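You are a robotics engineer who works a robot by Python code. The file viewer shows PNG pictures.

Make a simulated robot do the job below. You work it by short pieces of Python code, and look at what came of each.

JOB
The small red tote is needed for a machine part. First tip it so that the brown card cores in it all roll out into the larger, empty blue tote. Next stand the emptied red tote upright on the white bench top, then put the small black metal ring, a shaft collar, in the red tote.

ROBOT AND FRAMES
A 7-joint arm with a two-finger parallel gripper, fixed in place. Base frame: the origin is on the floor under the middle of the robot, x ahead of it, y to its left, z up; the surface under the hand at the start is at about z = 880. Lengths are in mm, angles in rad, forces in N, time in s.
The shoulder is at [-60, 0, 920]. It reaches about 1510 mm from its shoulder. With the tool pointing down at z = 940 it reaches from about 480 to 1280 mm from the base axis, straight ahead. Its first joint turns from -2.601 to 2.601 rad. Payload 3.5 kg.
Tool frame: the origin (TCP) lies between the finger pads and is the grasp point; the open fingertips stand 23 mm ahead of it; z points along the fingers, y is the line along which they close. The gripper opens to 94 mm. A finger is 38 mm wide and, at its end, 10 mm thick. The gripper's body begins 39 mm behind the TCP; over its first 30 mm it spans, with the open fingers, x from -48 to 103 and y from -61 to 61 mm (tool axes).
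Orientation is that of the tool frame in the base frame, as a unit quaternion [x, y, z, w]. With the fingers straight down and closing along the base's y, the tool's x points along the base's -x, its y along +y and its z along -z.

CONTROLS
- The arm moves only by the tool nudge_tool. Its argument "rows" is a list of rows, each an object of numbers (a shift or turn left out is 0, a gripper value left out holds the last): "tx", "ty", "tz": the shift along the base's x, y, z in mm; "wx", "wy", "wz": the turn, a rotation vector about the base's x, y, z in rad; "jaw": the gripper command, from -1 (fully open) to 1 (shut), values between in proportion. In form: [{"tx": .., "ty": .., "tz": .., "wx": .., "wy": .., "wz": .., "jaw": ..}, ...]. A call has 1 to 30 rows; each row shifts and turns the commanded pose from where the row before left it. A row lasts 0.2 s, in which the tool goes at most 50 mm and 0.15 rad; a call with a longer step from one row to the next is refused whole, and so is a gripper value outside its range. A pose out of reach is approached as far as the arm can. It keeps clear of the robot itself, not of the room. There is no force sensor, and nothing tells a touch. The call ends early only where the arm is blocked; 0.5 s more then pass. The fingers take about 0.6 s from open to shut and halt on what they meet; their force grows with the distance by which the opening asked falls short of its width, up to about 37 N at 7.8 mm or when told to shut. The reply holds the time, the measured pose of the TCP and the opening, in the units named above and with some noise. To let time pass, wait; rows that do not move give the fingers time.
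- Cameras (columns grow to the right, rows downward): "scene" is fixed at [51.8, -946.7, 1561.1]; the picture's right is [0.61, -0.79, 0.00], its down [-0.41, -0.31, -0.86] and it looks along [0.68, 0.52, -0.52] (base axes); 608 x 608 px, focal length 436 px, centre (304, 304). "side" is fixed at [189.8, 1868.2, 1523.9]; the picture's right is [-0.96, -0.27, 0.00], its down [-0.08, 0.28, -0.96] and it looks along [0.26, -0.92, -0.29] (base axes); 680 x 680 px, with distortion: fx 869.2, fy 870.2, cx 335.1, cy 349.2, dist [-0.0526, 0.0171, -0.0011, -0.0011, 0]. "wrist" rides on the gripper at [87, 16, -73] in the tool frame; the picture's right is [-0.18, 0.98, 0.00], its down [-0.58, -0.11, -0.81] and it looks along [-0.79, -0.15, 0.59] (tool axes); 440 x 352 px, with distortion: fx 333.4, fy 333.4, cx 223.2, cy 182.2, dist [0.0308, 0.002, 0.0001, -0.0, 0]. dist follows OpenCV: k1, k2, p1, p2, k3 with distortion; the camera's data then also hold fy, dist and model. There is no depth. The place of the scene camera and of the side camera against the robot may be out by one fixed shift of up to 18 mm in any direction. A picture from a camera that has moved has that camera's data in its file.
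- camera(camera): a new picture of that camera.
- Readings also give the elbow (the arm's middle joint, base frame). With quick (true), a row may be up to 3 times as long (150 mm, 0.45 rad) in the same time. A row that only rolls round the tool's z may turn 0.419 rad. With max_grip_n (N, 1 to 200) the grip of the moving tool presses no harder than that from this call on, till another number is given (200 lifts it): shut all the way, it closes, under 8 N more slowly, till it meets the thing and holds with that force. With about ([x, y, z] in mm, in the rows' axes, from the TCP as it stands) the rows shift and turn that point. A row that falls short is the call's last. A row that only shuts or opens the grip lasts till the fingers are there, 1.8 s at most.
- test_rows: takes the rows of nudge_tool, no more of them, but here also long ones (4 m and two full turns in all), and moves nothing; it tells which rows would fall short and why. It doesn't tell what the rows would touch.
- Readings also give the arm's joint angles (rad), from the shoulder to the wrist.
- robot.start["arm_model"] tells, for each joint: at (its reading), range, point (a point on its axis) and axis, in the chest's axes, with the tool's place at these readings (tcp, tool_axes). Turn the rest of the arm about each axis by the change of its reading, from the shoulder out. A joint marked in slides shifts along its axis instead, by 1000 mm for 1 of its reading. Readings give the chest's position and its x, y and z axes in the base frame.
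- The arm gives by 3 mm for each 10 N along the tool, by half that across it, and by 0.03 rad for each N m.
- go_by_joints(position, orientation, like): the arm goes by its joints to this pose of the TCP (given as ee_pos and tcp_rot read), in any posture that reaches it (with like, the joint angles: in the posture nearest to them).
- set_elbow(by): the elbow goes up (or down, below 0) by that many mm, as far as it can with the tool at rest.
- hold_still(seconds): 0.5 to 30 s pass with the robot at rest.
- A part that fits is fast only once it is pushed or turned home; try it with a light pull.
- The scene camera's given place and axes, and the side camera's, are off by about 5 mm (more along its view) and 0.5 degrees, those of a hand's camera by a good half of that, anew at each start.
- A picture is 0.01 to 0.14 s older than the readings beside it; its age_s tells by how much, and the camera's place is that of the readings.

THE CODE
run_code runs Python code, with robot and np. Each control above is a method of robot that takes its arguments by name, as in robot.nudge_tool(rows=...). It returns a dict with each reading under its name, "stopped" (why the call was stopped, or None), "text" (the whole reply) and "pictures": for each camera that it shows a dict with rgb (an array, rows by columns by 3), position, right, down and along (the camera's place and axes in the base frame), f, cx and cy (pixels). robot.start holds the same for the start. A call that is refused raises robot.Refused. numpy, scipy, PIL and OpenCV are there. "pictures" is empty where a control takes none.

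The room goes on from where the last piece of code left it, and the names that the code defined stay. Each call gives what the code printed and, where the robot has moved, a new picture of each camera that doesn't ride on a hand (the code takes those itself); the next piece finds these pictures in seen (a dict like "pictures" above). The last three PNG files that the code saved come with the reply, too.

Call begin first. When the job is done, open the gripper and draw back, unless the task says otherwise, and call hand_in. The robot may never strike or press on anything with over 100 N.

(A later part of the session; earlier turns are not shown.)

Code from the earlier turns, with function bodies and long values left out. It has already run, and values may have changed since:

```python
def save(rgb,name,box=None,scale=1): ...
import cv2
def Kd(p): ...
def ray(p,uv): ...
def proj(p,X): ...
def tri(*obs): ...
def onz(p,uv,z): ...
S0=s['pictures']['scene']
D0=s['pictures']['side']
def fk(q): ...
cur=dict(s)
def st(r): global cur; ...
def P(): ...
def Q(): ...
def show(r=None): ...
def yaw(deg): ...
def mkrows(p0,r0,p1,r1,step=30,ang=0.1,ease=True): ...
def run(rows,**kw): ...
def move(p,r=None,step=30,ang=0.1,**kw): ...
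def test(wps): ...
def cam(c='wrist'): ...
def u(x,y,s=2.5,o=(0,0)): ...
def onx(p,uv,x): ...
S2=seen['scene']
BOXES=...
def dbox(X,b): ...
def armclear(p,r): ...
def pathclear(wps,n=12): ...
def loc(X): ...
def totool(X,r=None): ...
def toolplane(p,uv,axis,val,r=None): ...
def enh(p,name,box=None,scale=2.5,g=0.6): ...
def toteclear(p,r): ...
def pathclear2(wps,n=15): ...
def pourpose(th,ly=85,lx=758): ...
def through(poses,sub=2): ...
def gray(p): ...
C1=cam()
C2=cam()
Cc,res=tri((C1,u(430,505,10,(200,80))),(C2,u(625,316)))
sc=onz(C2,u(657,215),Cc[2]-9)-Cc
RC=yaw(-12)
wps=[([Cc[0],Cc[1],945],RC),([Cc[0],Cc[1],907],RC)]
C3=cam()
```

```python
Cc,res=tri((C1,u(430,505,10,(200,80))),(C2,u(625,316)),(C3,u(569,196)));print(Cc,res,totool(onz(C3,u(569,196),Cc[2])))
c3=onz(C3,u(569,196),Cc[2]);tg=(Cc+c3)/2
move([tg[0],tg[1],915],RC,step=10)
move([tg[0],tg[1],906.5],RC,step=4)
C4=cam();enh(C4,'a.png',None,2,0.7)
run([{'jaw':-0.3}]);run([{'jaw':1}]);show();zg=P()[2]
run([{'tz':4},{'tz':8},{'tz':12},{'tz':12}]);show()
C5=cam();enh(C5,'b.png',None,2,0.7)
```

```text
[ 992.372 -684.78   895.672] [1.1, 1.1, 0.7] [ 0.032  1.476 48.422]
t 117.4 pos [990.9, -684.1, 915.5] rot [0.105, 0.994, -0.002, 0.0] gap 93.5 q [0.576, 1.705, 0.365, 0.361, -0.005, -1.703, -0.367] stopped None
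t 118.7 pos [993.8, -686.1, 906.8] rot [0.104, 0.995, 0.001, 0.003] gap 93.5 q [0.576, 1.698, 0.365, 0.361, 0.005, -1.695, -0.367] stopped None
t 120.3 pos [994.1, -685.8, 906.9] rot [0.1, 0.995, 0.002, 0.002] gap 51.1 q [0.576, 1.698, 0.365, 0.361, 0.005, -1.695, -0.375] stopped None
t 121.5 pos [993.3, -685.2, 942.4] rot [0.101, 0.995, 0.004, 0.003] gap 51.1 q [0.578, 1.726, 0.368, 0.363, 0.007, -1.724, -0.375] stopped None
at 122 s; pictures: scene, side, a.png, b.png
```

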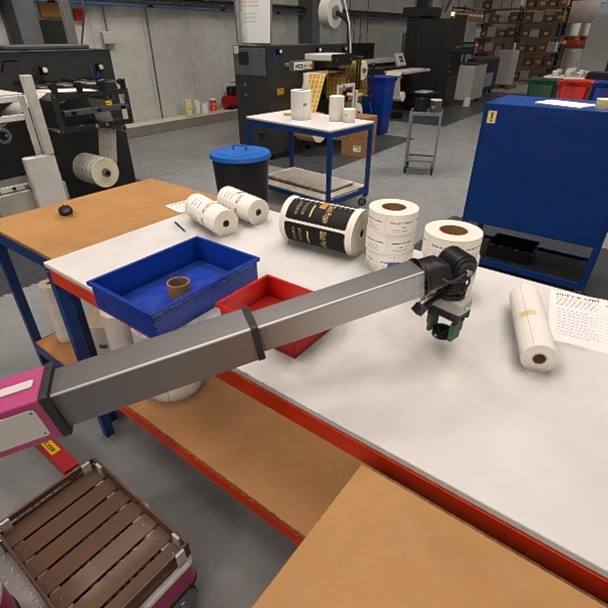

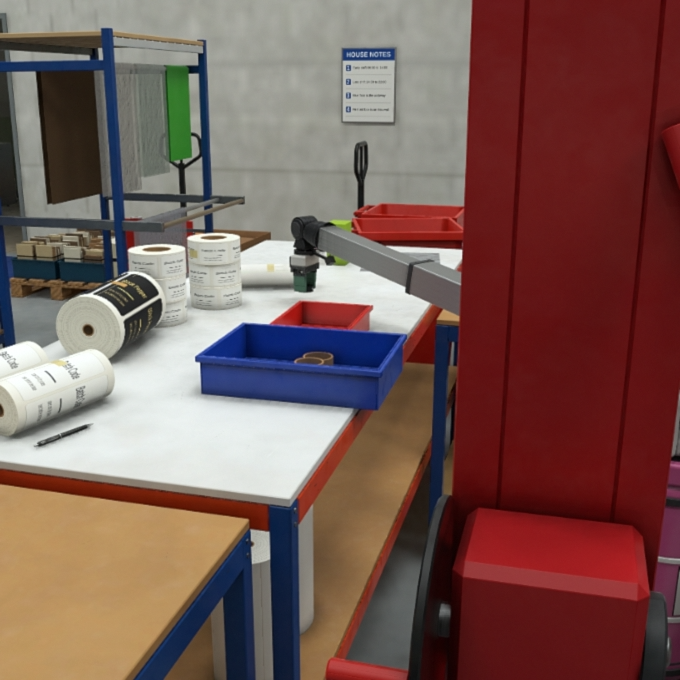

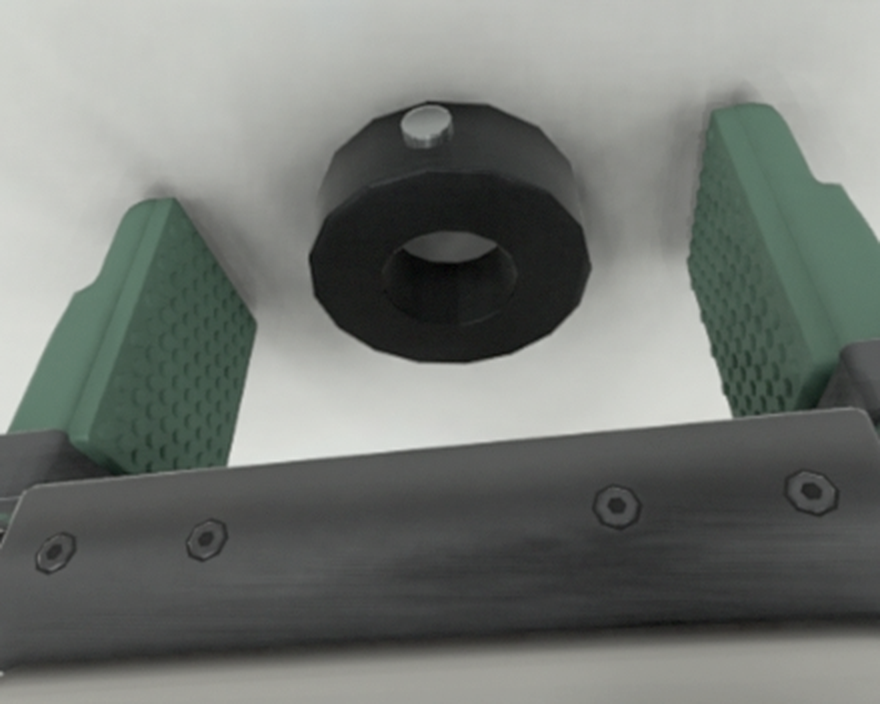

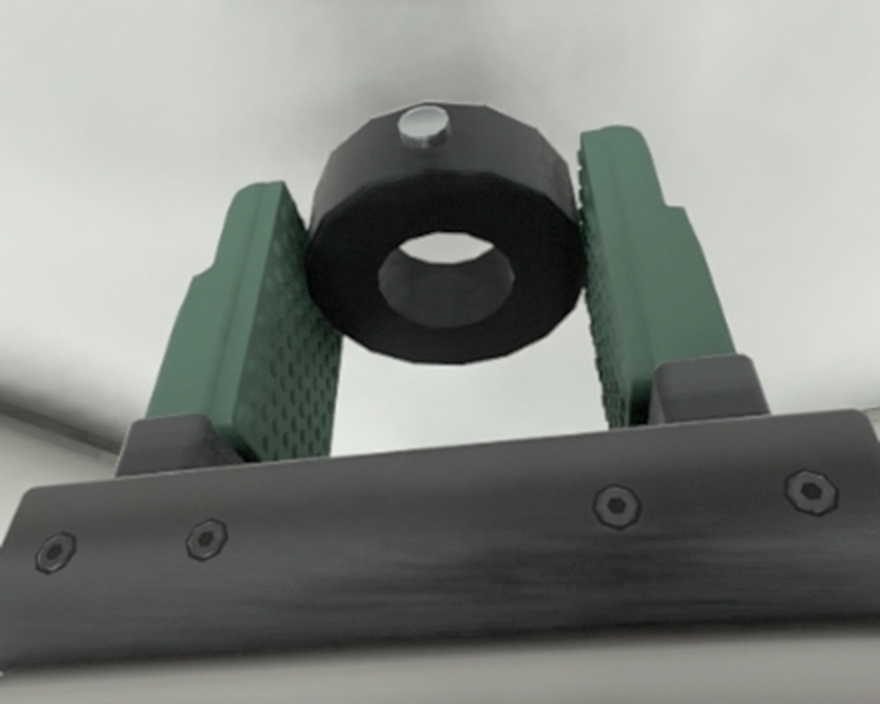

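```python
wps=[([993,-685,1015],RC),([820,-302,1015],yaw(-88)),([820,-302,910],yaw(-88))]
pathclear(wps);test(wps)
move(*wps[0],step=18) and move(*wps[1],step=22,ang=0.08)
C6=cam();enh(C6,'a.png',None,2,0.8)
S=cam('scene');save(S['rgb'],'b.png',(200,200,380,380),5.5)
```

```text
[ 993. -685. 1015.] {'bench': 81, 'blue': 173, 'brown': 241, 'shelf': 573, 'cart': 501, 'red': 53}
[ 820. -302. 1015.] {'bench': 122, 'blue': 78, 'brown': 275, 'shelf': 605, 'cart': 512, 'red': 91}
[ 820. -302.  910.] {'bench': 81, 'blue': 37, 'brown': 426, 'shelf': 571, 'cart': 504, 'red': 45}
every row is in reach
t 123.4 pos [993.5, -685.8, 1015.1] rot [0.105, 0.994, -0.001, -0.003] gap 51.1 q [0.574, 1.78, 0.375, 0.37, -0.007, -1.785, -0.368] stopped None
t 128.8 pos [819.6, -299.7, 1014.9] rot [0.696, 0.718, -0.003, 0.0] gap 51.1 q [0.328, 1.852, 0.216, 0.211, -0.005, -1.852, 1.211] stopped None
at 129 s; pictures: scene, side, a.png, b.png
```

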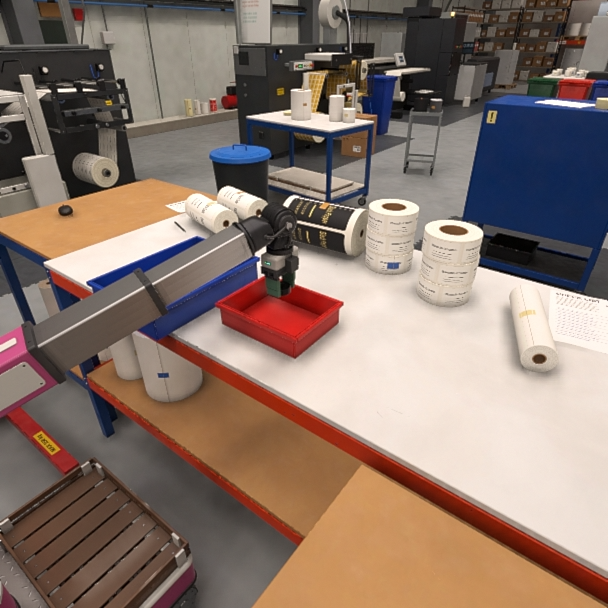

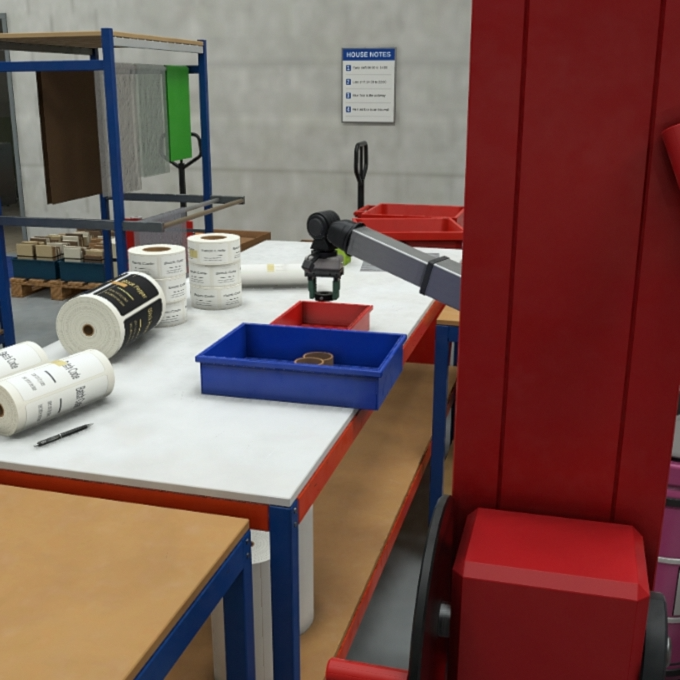

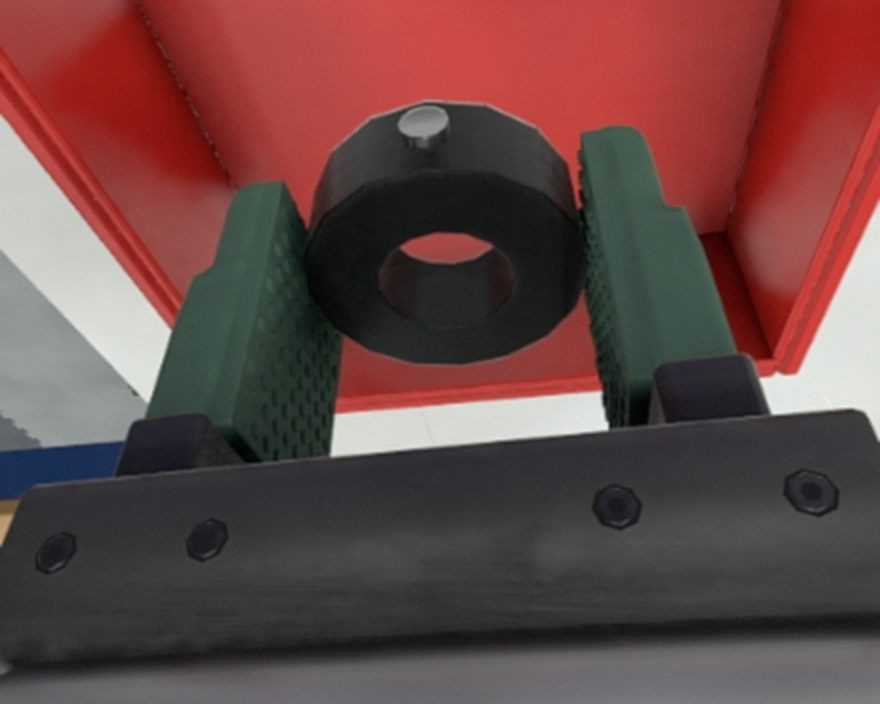

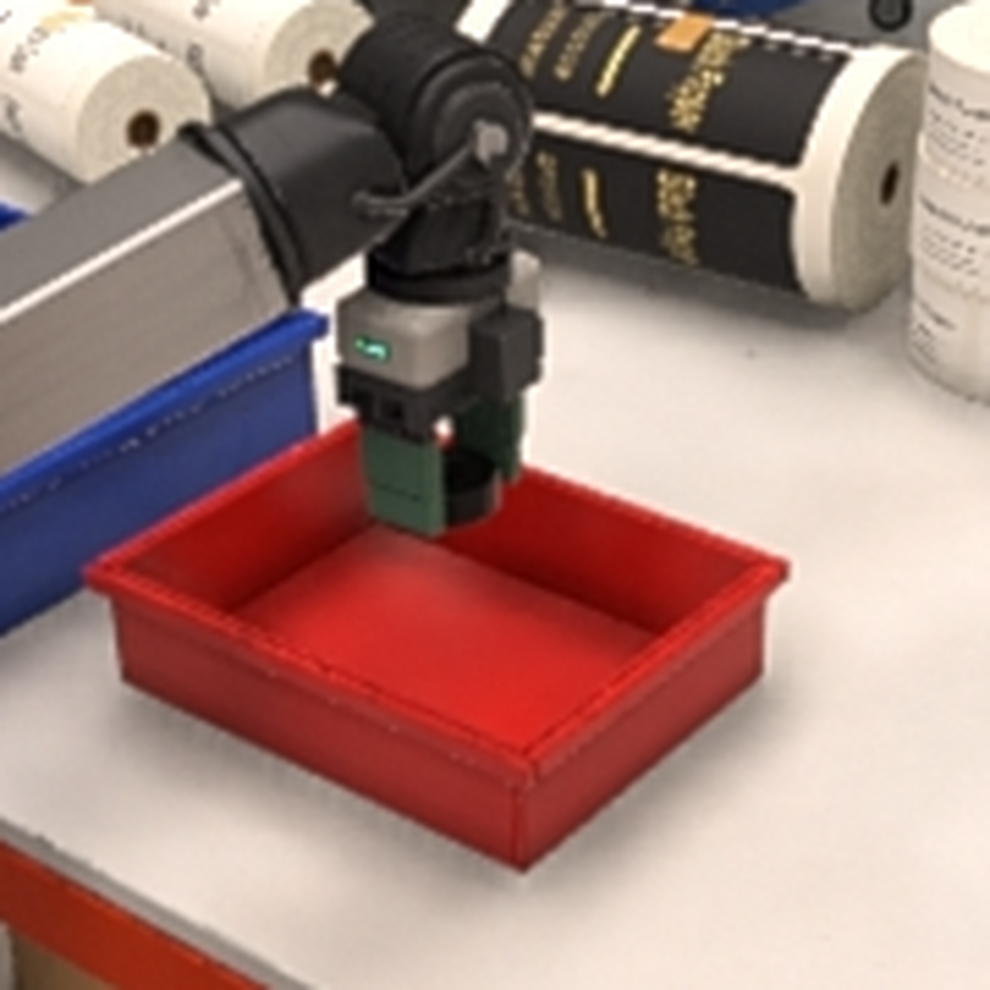

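```python
print('inner far corner',onz(C6,u(728,232,2),884),'near wall',onz(C6,u(190,105,2),884))
move([819,-302,940],yaw(-88),step=15)
move([819,-302,916],yaw(-88),step=8)
zc=P()[2]
for i in range(5):
    run([{'tz':-2}]);zc-=2
    z=st(robot.hold_still(seconds=0.5))['ee_pos'][2]
    print(round(zc,1),z,cur['finger_gap'])
    if z-zc>1.3: break
C7=cam();enh(C7,'a.png',None,2,0.8)
```

```text
inner far corner [ 916.757 -415.658  884.   ] near wall [ 726.987 -328.499  884.   ]
t 130.5 pos [819.9, -303.6, 939.9] rot [0.693, 0.721, 0.001, -0.001] gap 51.1 q [0.332, 1.775, 0.206, 0.202, 0.002, -1.773, 1.201] stopped None
t 131.8 pos [818.5, -302.7, 916.2] rot [0.696, 0.718, 0.002, 0.001] gap 51.1 q [0.332, 1.751, 0.204, 0.199, 0.002, -1.747, 1.21] stopped None
914.2 914.1 51.1
912.2 912.7 51.1
910.2 910.1 51.1
908.2 910.0 51.1
at 136 s; pictures: scene, side, a.png
```

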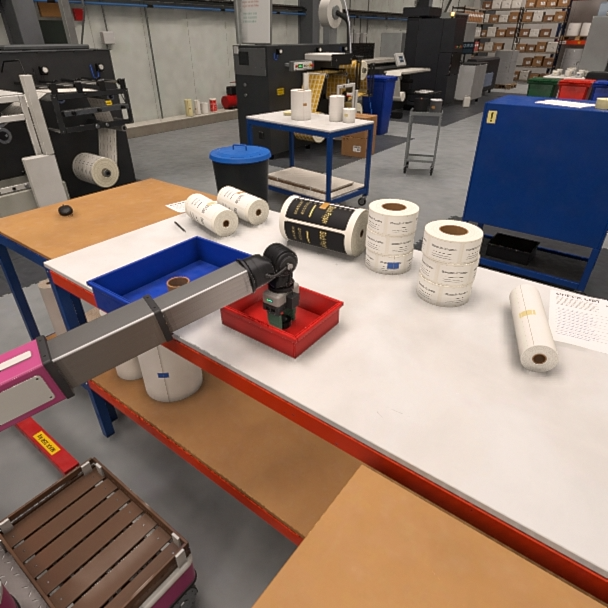

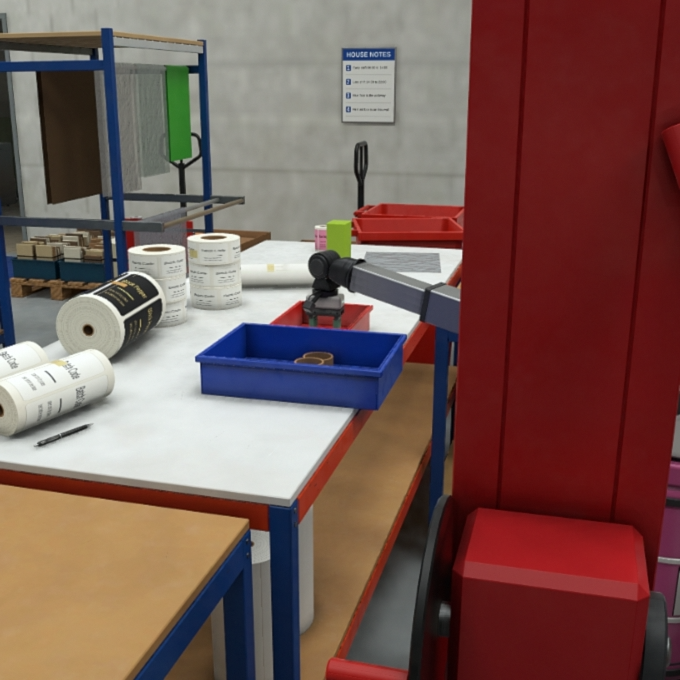

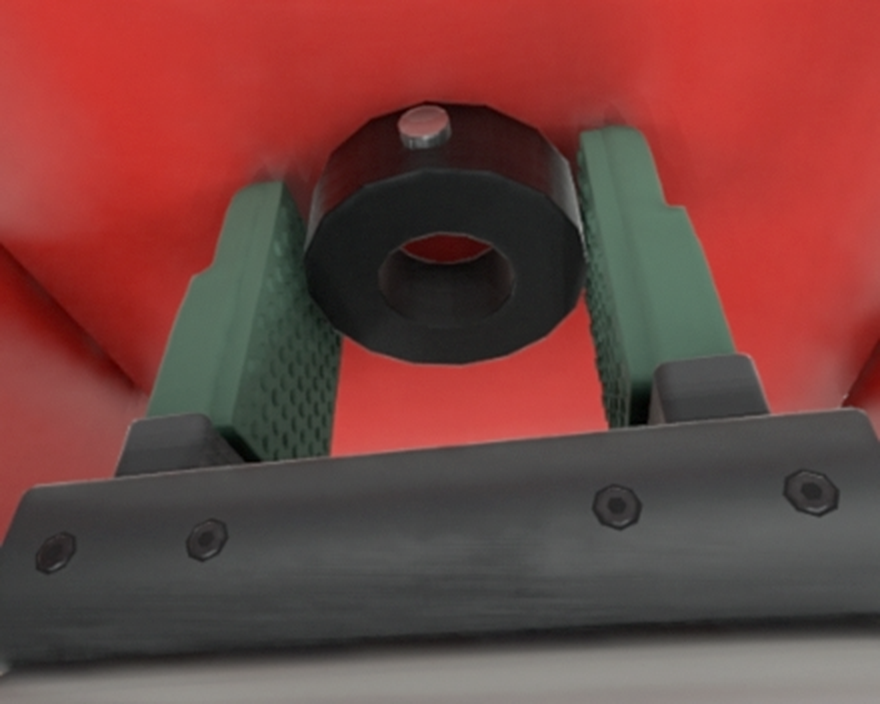

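```python
run([{'tz':1.5}]);run([{'jaw':-0.55}]);show()
move([819,-302,1030],None,step=15)
run([{'jaw':-1}])
wps=[([800,-150,1075],yaw(-88)),([790,185,1075],yaw(-88)),([790,-150,1075],yaw(-88)),([620,-620,1090],yaw(-100))]
pathclear(wps);test(wps)
move(*wps[0],step=25);A=cam();enh(A,'a.png',None,2,0.8)
move(*wps[1],step=30);B=cam();enh(B,'b.png',None,2,0.8)
```

```text
t 136.8 pos [817.5, -301.1, 909.6] rot [0.696, 0.718, 0.0, 0.001] gap 73.4 q [0.332, 1.744, 0.202, 0.199, 0.0, -1.74, 1.21] stopped None
t 139.5 pos [820.0, -302.7, 1029.7] rot [0.696, 0.718, 0.001, 0.001] gap 73.4 q [0.332, 1.866, 0.218, 0.215, 0.0, -1.862, 1.21] stopped None
[ 800. -150. 1075.] {'bench': 160, 'blue': 81, 'brown': 471, 'shelf': 622, 'cart': 528, 'red': 141}
[ 790.  185. 1075.] {'bench': 193, 'blue': 92, 'brown': 562, 'shelf': 643, 'cart': 540, 'red': 183}
[ 790. -150. 1075.] {'bench': 195, 'blue': 94, 'brown': 562, 'shelf': 645, 'cart': 540, 'red': 186}
[ 620. -620. 1090.] {'bench': 195, 'blue': 94, 'brown': 330, 'shelf': 645, 'cart': 540, 'red': 186}
every row is in reach
t 142.2 pos [799.5, -149.0, 1074.0] rot [0.696, 0.718, 0.0, 0.001] gap 94.2 q [0.171, 1.93, 0.197, 0.194, 0.0, -1.927, 1.368] stopped None
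t 145.5 pos [789.7, 183.8, 1075.6] rot [0.693, 0.72, 0.001, -0.002] gap 94.2 q [-0.213, 1.932, 0.197, 0.194, 0.002, -1.934, 1.745] stopped None
at 145 s; pictures: scene, side, a.png, b.png
```

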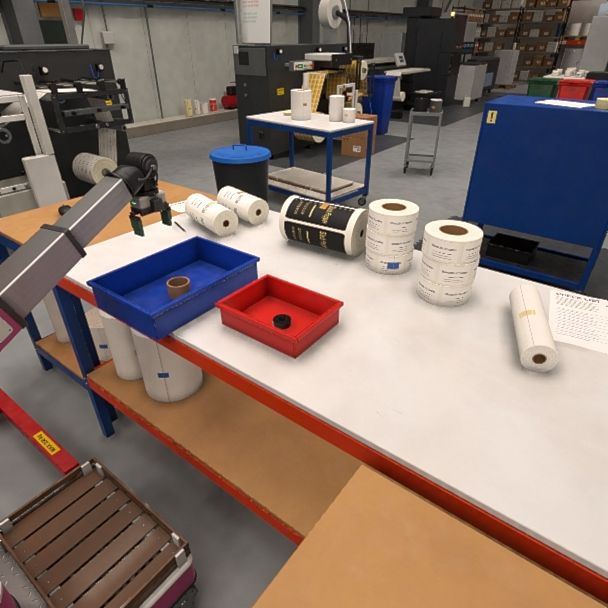

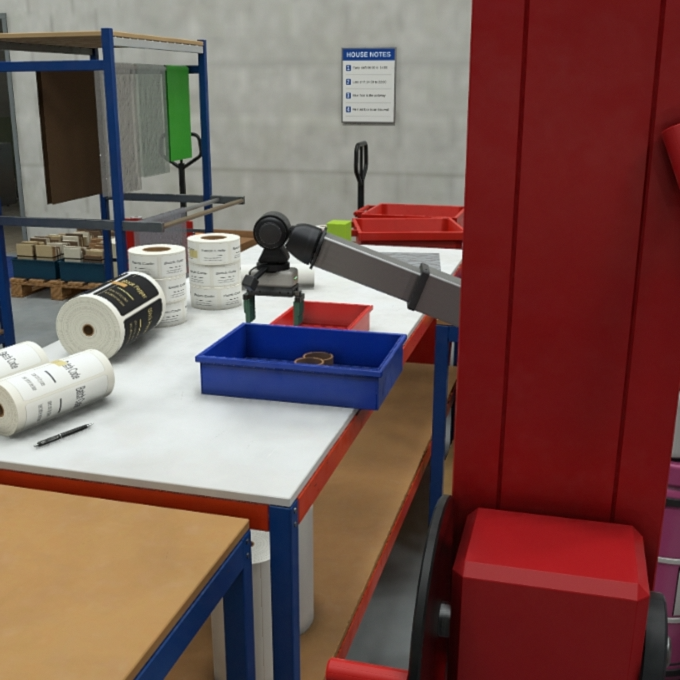

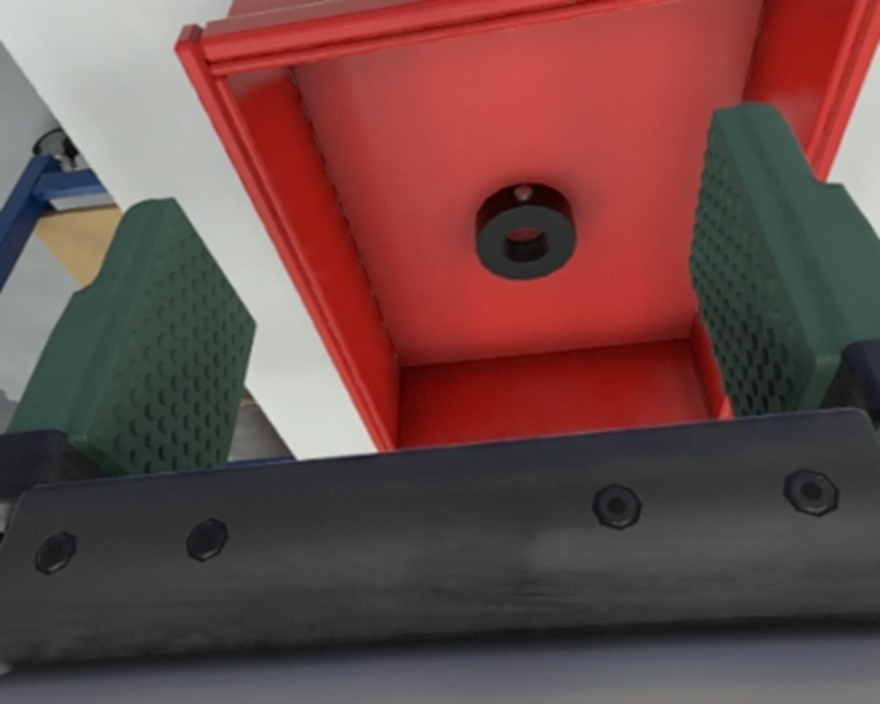

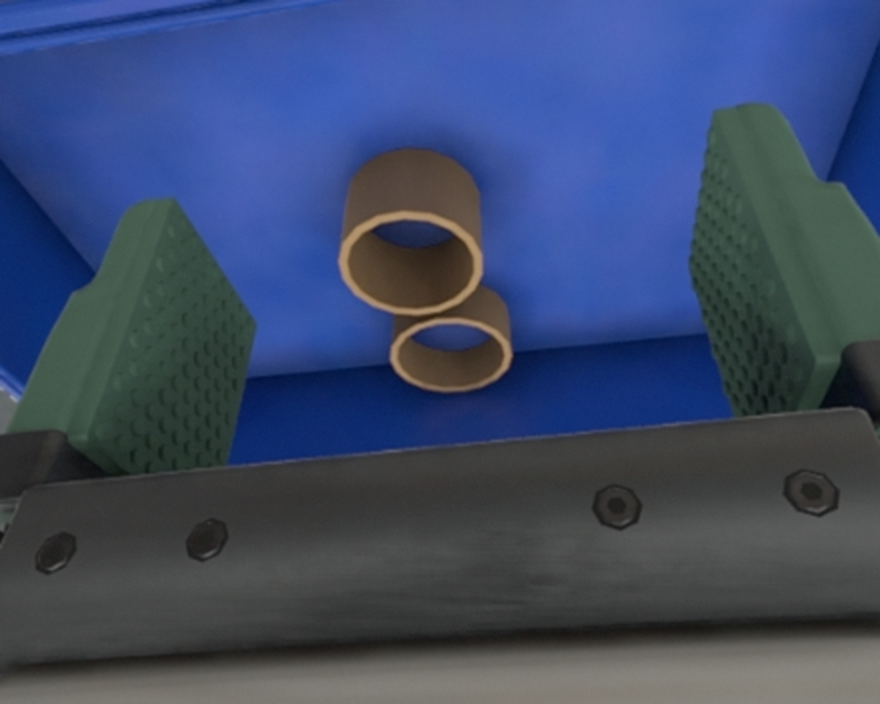

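```python
wps=[([790,-150,1075],yaw(-88)),([600,-700,1120],yaw(-120))]
test(wps);pathclear(wps)
move(*wps[0],step=35) and move(*wps[1],step=35)
S=cam('scene');D=cam('side')
def diff(a,b): return np.clip(np.abs(cv2.GaussianBlur(a['rgb'].astype(np.float32),(3,3),0)-cv2.GaussianBlur(b['rgb'].astype(np.float32),(3,3),0))*3,0,255)
save(diff(S,S2),'a.png',None,1.5);save(diff(D,D0),'b.png',None,1.4)
```

```text
every row is in reach
[ 790. -150. 1075.] {'bench': 195, 'blue': 94, 'brown': 562, 'shelf': 645, 'cart': 541, 'red': 186}
[ 600. -700. 1120.] {'bench': 195, 'blue': 94, 'brown': 317, 'shelf': 645, 'cart': 541, 'red': 186}
t 148.3 pos [789.0, -149.2, 1076.7] rot [0.693, 0.72, 0.001, -0.002] gap 94.2 q [0.175, 1.936, 0.194, 0.19, 0.003, -1.937, 1.36] stopped None
t 153.3 pos [602.1, -699.8, 1118.3] rot [0.866, 0.5, -0.004, 0.004] gap 94.2 q [0.812, 1.939, 0.246, 0.244, -0.01, -1.932, 1.279] stopped None
at 153 s; pictures: scene, side, a.png, b.png
```

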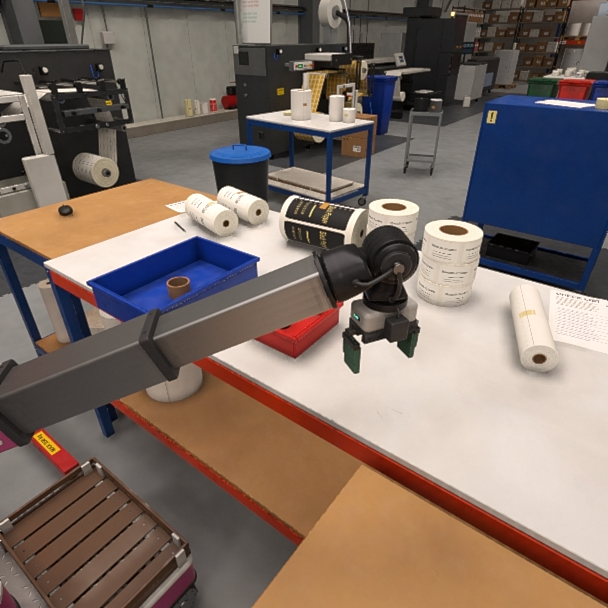

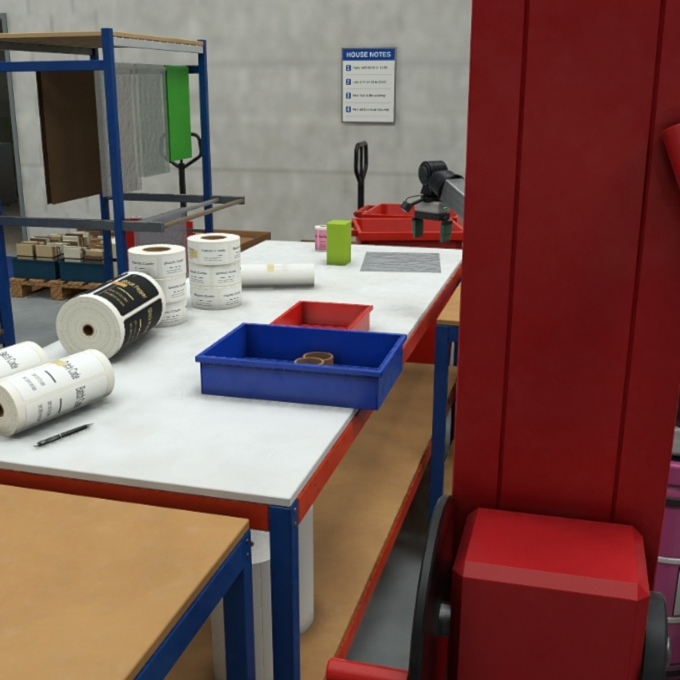

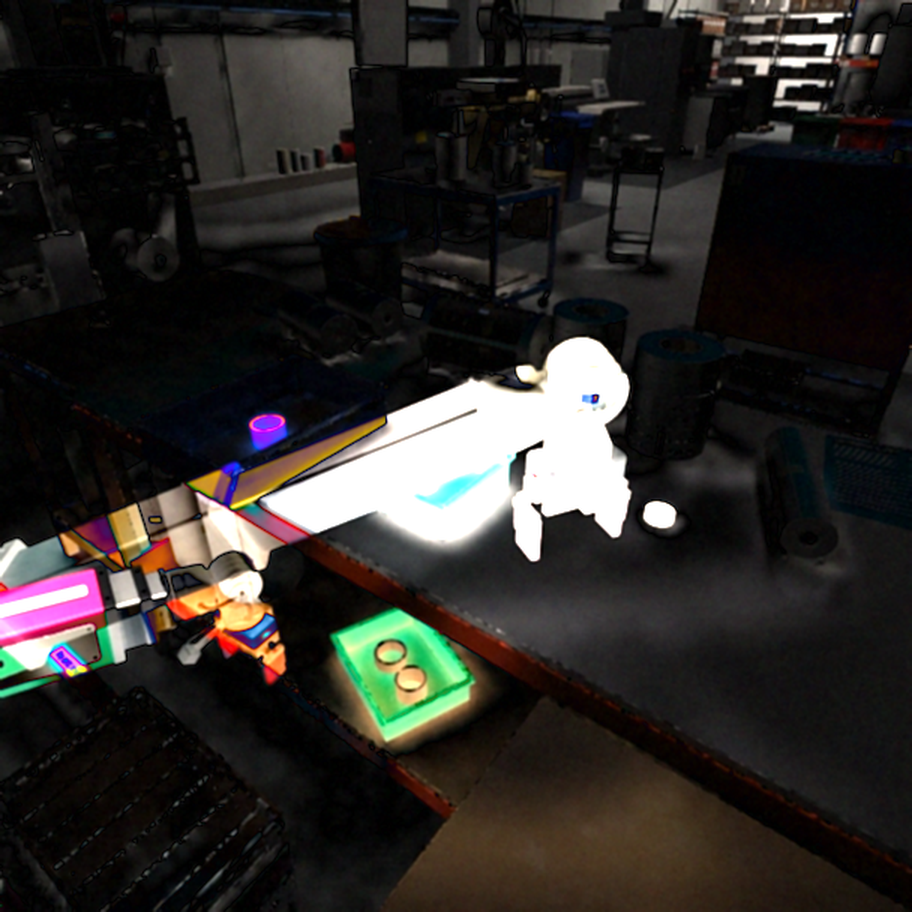

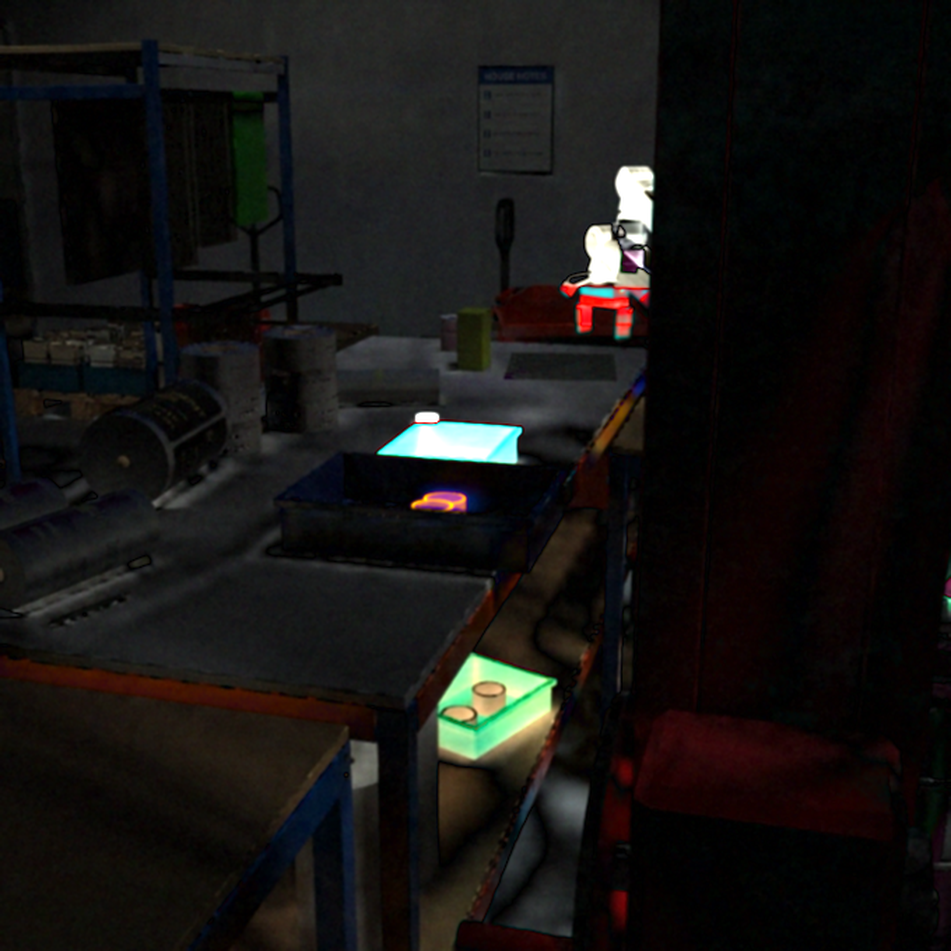

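Request:
hand_in()

```text
Handed in.
```

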